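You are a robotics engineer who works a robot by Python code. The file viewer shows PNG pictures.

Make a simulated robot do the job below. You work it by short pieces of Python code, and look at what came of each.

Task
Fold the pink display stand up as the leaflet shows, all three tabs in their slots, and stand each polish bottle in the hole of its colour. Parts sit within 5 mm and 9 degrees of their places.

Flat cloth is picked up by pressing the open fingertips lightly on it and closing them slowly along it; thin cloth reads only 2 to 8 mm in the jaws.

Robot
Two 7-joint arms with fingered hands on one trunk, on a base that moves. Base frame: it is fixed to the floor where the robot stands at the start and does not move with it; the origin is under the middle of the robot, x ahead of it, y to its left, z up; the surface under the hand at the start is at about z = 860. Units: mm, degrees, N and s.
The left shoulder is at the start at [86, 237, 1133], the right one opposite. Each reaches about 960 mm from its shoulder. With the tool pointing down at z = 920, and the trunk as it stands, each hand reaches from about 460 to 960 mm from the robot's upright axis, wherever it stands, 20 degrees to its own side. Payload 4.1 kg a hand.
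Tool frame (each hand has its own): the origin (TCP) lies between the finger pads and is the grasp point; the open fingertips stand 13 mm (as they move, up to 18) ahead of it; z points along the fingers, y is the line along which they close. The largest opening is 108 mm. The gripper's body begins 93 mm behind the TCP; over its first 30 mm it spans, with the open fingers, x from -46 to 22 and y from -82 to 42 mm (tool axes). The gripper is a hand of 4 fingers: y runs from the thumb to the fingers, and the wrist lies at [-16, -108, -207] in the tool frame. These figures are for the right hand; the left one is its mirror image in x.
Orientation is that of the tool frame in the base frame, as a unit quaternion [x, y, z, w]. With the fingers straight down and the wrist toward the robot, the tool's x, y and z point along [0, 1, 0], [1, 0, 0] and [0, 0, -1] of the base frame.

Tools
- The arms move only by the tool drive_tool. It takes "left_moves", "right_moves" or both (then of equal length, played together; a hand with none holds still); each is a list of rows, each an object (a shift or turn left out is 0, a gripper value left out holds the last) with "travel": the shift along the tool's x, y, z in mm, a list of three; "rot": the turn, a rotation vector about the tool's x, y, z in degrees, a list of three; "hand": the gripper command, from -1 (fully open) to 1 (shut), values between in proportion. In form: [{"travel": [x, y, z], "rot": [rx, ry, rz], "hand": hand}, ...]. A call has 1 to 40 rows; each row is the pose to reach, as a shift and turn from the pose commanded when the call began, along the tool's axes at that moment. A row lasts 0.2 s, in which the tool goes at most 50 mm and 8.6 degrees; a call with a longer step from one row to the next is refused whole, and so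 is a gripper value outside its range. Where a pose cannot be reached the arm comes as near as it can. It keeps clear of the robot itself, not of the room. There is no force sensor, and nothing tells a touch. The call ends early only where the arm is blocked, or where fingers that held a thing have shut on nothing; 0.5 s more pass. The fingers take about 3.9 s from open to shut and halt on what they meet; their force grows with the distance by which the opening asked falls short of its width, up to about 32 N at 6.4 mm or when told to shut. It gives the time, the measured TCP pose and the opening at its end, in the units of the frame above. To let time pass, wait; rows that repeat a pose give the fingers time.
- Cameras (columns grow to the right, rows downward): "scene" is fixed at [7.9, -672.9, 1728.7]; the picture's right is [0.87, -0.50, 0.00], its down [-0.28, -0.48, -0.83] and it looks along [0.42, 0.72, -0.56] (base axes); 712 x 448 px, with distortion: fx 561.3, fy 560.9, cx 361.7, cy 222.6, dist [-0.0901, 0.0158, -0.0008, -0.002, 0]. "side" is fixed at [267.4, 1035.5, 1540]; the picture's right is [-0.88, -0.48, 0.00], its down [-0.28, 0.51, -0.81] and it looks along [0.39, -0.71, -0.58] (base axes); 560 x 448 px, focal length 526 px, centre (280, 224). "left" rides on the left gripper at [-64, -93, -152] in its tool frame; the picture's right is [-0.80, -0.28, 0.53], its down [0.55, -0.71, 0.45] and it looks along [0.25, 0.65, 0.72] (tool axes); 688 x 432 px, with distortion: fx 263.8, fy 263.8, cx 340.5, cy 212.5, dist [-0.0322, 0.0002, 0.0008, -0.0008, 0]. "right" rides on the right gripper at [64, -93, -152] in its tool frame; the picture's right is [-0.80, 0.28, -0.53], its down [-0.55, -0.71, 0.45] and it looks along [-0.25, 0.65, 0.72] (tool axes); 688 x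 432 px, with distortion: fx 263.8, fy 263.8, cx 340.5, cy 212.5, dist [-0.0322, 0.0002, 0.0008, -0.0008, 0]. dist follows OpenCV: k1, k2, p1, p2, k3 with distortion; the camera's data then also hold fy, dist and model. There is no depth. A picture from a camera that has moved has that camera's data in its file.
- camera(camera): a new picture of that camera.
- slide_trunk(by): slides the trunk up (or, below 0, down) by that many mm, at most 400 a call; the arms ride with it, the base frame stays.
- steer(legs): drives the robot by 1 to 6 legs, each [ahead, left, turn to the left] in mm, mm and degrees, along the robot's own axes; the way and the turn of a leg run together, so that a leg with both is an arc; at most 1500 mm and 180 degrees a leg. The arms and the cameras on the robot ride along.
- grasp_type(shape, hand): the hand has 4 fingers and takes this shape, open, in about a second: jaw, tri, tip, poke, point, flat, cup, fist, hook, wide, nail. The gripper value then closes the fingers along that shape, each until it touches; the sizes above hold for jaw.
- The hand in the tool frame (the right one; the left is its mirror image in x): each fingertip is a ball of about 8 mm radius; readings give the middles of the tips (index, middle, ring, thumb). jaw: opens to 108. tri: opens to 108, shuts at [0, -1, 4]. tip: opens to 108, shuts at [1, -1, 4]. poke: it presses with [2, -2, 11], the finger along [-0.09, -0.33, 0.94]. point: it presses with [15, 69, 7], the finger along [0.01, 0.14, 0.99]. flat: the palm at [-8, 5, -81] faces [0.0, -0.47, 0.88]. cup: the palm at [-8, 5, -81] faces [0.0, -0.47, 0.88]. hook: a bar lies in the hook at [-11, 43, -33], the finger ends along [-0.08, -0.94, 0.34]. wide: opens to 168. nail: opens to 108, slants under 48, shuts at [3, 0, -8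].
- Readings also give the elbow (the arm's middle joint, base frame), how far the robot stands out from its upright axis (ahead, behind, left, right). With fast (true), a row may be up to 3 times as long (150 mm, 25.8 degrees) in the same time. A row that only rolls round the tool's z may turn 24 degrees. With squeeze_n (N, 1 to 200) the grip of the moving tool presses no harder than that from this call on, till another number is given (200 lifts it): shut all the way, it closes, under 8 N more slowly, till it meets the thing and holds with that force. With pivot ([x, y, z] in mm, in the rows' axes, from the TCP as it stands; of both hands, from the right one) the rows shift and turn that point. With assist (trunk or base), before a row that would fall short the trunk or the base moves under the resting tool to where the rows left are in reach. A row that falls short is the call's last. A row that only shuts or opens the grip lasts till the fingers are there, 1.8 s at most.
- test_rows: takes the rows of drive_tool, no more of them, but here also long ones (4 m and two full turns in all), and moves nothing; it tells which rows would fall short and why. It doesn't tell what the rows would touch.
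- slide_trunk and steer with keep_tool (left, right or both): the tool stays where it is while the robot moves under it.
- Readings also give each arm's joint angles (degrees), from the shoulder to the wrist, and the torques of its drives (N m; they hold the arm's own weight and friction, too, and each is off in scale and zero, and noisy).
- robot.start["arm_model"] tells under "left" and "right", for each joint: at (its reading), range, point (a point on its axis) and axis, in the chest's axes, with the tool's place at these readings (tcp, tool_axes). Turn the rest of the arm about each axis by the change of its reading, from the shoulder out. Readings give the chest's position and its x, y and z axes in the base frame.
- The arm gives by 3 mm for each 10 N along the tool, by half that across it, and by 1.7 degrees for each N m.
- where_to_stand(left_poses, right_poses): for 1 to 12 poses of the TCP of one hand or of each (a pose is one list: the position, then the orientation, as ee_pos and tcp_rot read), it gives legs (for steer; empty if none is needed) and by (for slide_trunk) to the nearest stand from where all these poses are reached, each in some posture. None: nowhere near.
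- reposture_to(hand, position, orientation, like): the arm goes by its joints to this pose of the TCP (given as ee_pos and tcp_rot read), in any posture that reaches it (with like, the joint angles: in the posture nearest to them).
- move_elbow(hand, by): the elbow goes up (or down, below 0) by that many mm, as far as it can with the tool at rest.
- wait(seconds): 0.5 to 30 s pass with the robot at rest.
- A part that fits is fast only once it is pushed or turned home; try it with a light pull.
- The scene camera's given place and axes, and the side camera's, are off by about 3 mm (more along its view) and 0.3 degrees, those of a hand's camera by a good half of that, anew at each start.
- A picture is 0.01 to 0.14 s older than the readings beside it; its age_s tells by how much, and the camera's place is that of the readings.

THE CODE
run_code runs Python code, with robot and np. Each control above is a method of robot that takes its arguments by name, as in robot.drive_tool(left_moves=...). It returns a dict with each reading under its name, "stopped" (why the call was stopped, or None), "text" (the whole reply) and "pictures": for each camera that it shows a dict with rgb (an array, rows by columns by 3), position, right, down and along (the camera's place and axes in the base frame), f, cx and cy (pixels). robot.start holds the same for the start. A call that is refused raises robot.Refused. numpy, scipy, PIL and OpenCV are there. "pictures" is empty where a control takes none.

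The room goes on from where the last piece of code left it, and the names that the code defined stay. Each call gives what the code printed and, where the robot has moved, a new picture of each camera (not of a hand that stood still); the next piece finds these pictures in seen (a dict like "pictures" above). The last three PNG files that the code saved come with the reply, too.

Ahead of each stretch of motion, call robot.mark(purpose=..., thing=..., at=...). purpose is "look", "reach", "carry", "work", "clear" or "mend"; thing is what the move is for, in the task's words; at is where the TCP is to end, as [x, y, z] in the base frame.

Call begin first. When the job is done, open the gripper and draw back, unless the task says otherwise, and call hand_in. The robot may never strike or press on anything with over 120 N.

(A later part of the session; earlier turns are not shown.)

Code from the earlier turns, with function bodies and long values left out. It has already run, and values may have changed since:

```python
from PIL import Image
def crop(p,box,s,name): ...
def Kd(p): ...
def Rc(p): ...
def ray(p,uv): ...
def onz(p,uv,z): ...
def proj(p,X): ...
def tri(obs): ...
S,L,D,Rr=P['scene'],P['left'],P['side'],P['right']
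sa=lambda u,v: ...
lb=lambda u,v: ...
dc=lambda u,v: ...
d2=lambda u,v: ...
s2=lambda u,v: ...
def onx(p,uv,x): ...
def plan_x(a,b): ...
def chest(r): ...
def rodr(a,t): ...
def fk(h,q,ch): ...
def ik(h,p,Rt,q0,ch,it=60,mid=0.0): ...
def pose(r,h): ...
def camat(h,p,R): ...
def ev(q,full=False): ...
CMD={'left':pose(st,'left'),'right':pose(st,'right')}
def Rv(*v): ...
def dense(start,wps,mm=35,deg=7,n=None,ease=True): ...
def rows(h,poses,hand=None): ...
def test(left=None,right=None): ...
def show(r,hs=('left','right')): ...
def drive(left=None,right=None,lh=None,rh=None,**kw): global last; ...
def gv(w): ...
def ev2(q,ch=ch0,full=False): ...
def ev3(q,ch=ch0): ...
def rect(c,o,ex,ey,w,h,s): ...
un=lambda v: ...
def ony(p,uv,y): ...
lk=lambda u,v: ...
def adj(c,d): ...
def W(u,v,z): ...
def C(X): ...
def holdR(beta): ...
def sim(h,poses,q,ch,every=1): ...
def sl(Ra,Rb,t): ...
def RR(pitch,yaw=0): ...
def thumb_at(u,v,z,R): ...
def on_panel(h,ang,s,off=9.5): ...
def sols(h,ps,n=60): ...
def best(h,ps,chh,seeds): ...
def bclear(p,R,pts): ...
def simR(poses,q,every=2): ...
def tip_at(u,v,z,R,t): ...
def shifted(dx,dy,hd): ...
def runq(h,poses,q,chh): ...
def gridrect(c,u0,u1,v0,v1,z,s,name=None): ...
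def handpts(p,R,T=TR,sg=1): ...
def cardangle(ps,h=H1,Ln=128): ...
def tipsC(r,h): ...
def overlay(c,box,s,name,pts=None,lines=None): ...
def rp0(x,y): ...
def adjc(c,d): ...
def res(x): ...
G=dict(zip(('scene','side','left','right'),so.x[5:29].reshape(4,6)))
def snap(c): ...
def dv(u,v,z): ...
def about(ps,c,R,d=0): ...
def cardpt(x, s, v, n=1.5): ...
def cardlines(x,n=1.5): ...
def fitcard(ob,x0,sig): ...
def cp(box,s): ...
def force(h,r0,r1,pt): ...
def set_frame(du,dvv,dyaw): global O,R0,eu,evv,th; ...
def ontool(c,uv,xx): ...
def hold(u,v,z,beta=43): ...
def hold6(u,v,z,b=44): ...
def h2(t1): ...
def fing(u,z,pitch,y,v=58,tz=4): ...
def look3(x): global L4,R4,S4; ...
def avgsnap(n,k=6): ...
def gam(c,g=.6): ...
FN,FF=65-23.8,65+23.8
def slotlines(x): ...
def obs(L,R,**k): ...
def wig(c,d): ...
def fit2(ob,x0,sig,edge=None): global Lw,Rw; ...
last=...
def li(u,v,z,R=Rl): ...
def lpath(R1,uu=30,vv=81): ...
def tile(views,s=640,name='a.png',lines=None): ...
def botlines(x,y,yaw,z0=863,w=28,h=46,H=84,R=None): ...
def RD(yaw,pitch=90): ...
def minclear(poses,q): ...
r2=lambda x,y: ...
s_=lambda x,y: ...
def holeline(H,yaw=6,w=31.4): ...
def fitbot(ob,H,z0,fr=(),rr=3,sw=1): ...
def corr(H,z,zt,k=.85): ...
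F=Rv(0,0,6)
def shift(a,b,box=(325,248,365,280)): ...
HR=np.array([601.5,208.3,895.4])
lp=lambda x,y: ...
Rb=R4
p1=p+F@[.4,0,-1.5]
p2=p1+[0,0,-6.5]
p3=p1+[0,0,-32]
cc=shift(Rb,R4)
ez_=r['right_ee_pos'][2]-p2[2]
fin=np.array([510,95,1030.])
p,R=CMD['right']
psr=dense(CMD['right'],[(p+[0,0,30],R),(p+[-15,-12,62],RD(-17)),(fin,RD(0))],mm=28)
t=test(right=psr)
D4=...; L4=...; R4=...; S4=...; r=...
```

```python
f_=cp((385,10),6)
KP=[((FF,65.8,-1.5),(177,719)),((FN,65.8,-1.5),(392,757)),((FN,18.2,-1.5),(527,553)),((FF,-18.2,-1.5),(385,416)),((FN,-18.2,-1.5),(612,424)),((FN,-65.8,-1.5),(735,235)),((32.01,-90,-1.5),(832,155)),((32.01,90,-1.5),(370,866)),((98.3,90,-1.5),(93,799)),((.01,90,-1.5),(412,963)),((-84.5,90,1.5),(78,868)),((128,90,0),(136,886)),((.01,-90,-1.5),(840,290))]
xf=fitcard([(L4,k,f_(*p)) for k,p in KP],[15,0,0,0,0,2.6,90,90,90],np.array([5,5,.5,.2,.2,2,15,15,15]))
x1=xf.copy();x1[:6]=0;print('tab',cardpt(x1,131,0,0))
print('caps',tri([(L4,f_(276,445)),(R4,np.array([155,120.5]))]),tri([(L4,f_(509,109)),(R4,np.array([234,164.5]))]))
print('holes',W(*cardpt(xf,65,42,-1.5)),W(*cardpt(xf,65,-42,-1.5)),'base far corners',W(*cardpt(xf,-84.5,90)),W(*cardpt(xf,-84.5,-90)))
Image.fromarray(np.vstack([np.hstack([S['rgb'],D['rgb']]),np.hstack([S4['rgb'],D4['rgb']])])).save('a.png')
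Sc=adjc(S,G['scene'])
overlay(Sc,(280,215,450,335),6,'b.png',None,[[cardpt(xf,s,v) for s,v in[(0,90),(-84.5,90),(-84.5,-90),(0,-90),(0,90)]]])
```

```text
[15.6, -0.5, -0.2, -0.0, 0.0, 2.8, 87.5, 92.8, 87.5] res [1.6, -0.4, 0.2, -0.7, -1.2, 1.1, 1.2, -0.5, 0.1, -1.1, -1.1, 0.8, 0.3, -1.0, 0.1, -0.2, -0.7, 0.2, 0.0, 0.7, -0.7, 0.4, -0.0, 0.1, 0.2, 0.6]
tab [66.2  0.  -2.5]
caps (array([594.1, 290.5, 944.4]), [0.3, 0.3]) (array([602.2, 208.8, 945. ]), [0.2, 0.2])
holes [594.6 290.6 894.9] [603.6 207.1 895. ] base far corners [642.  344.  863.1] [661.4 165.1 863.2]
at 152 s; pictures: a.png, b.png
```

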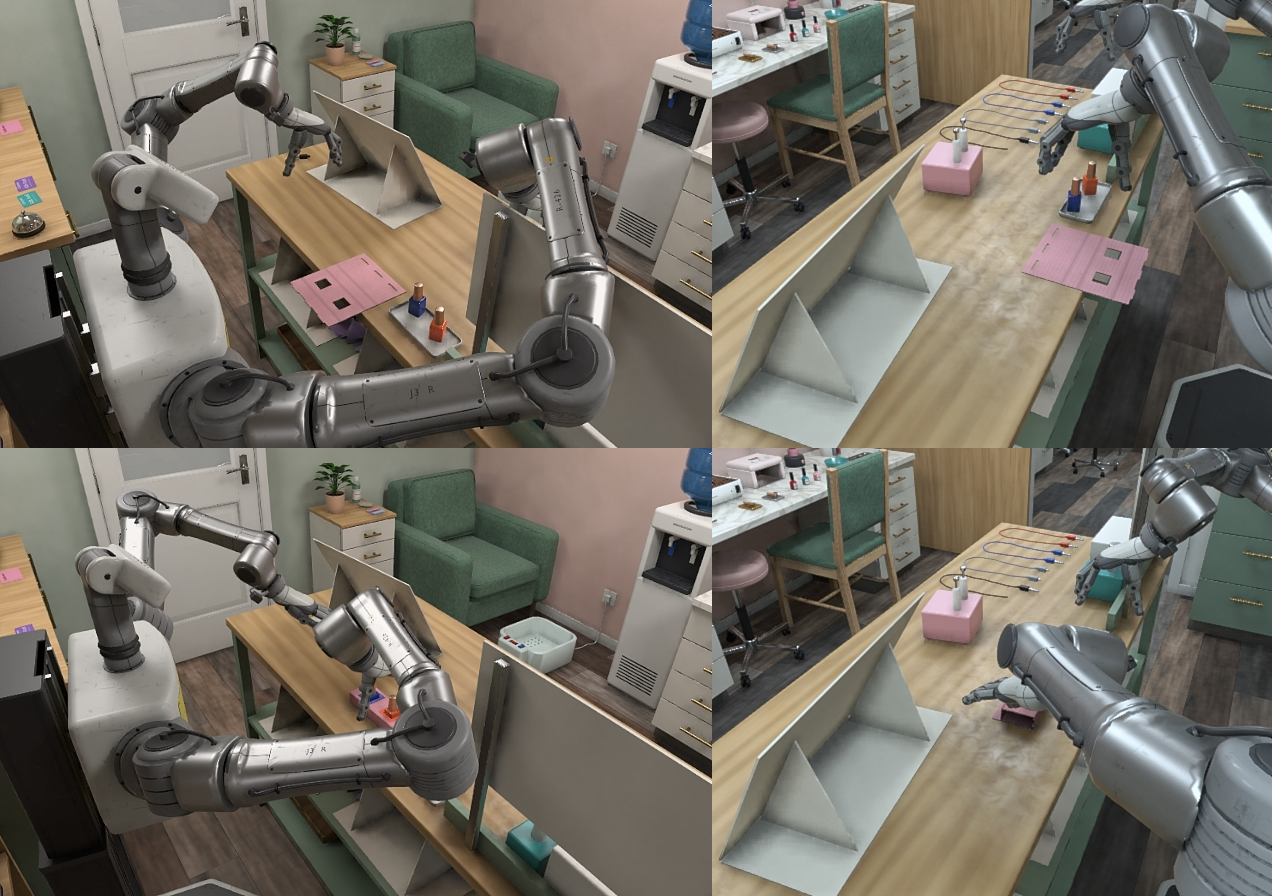

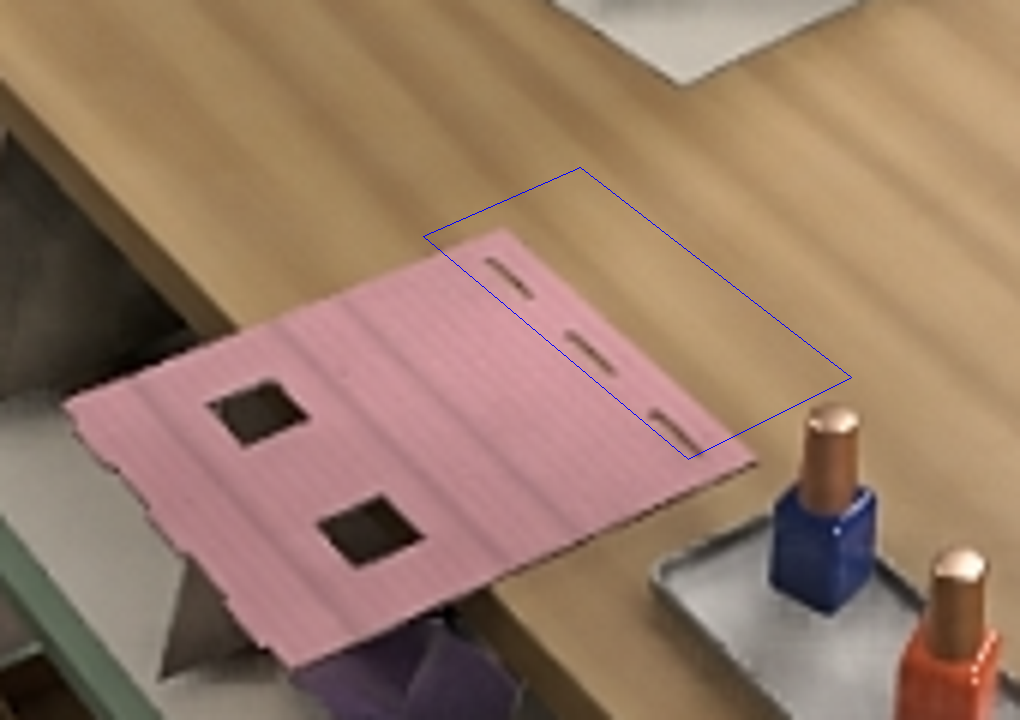

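Request:
hand_in()

```text
Handed in.
```

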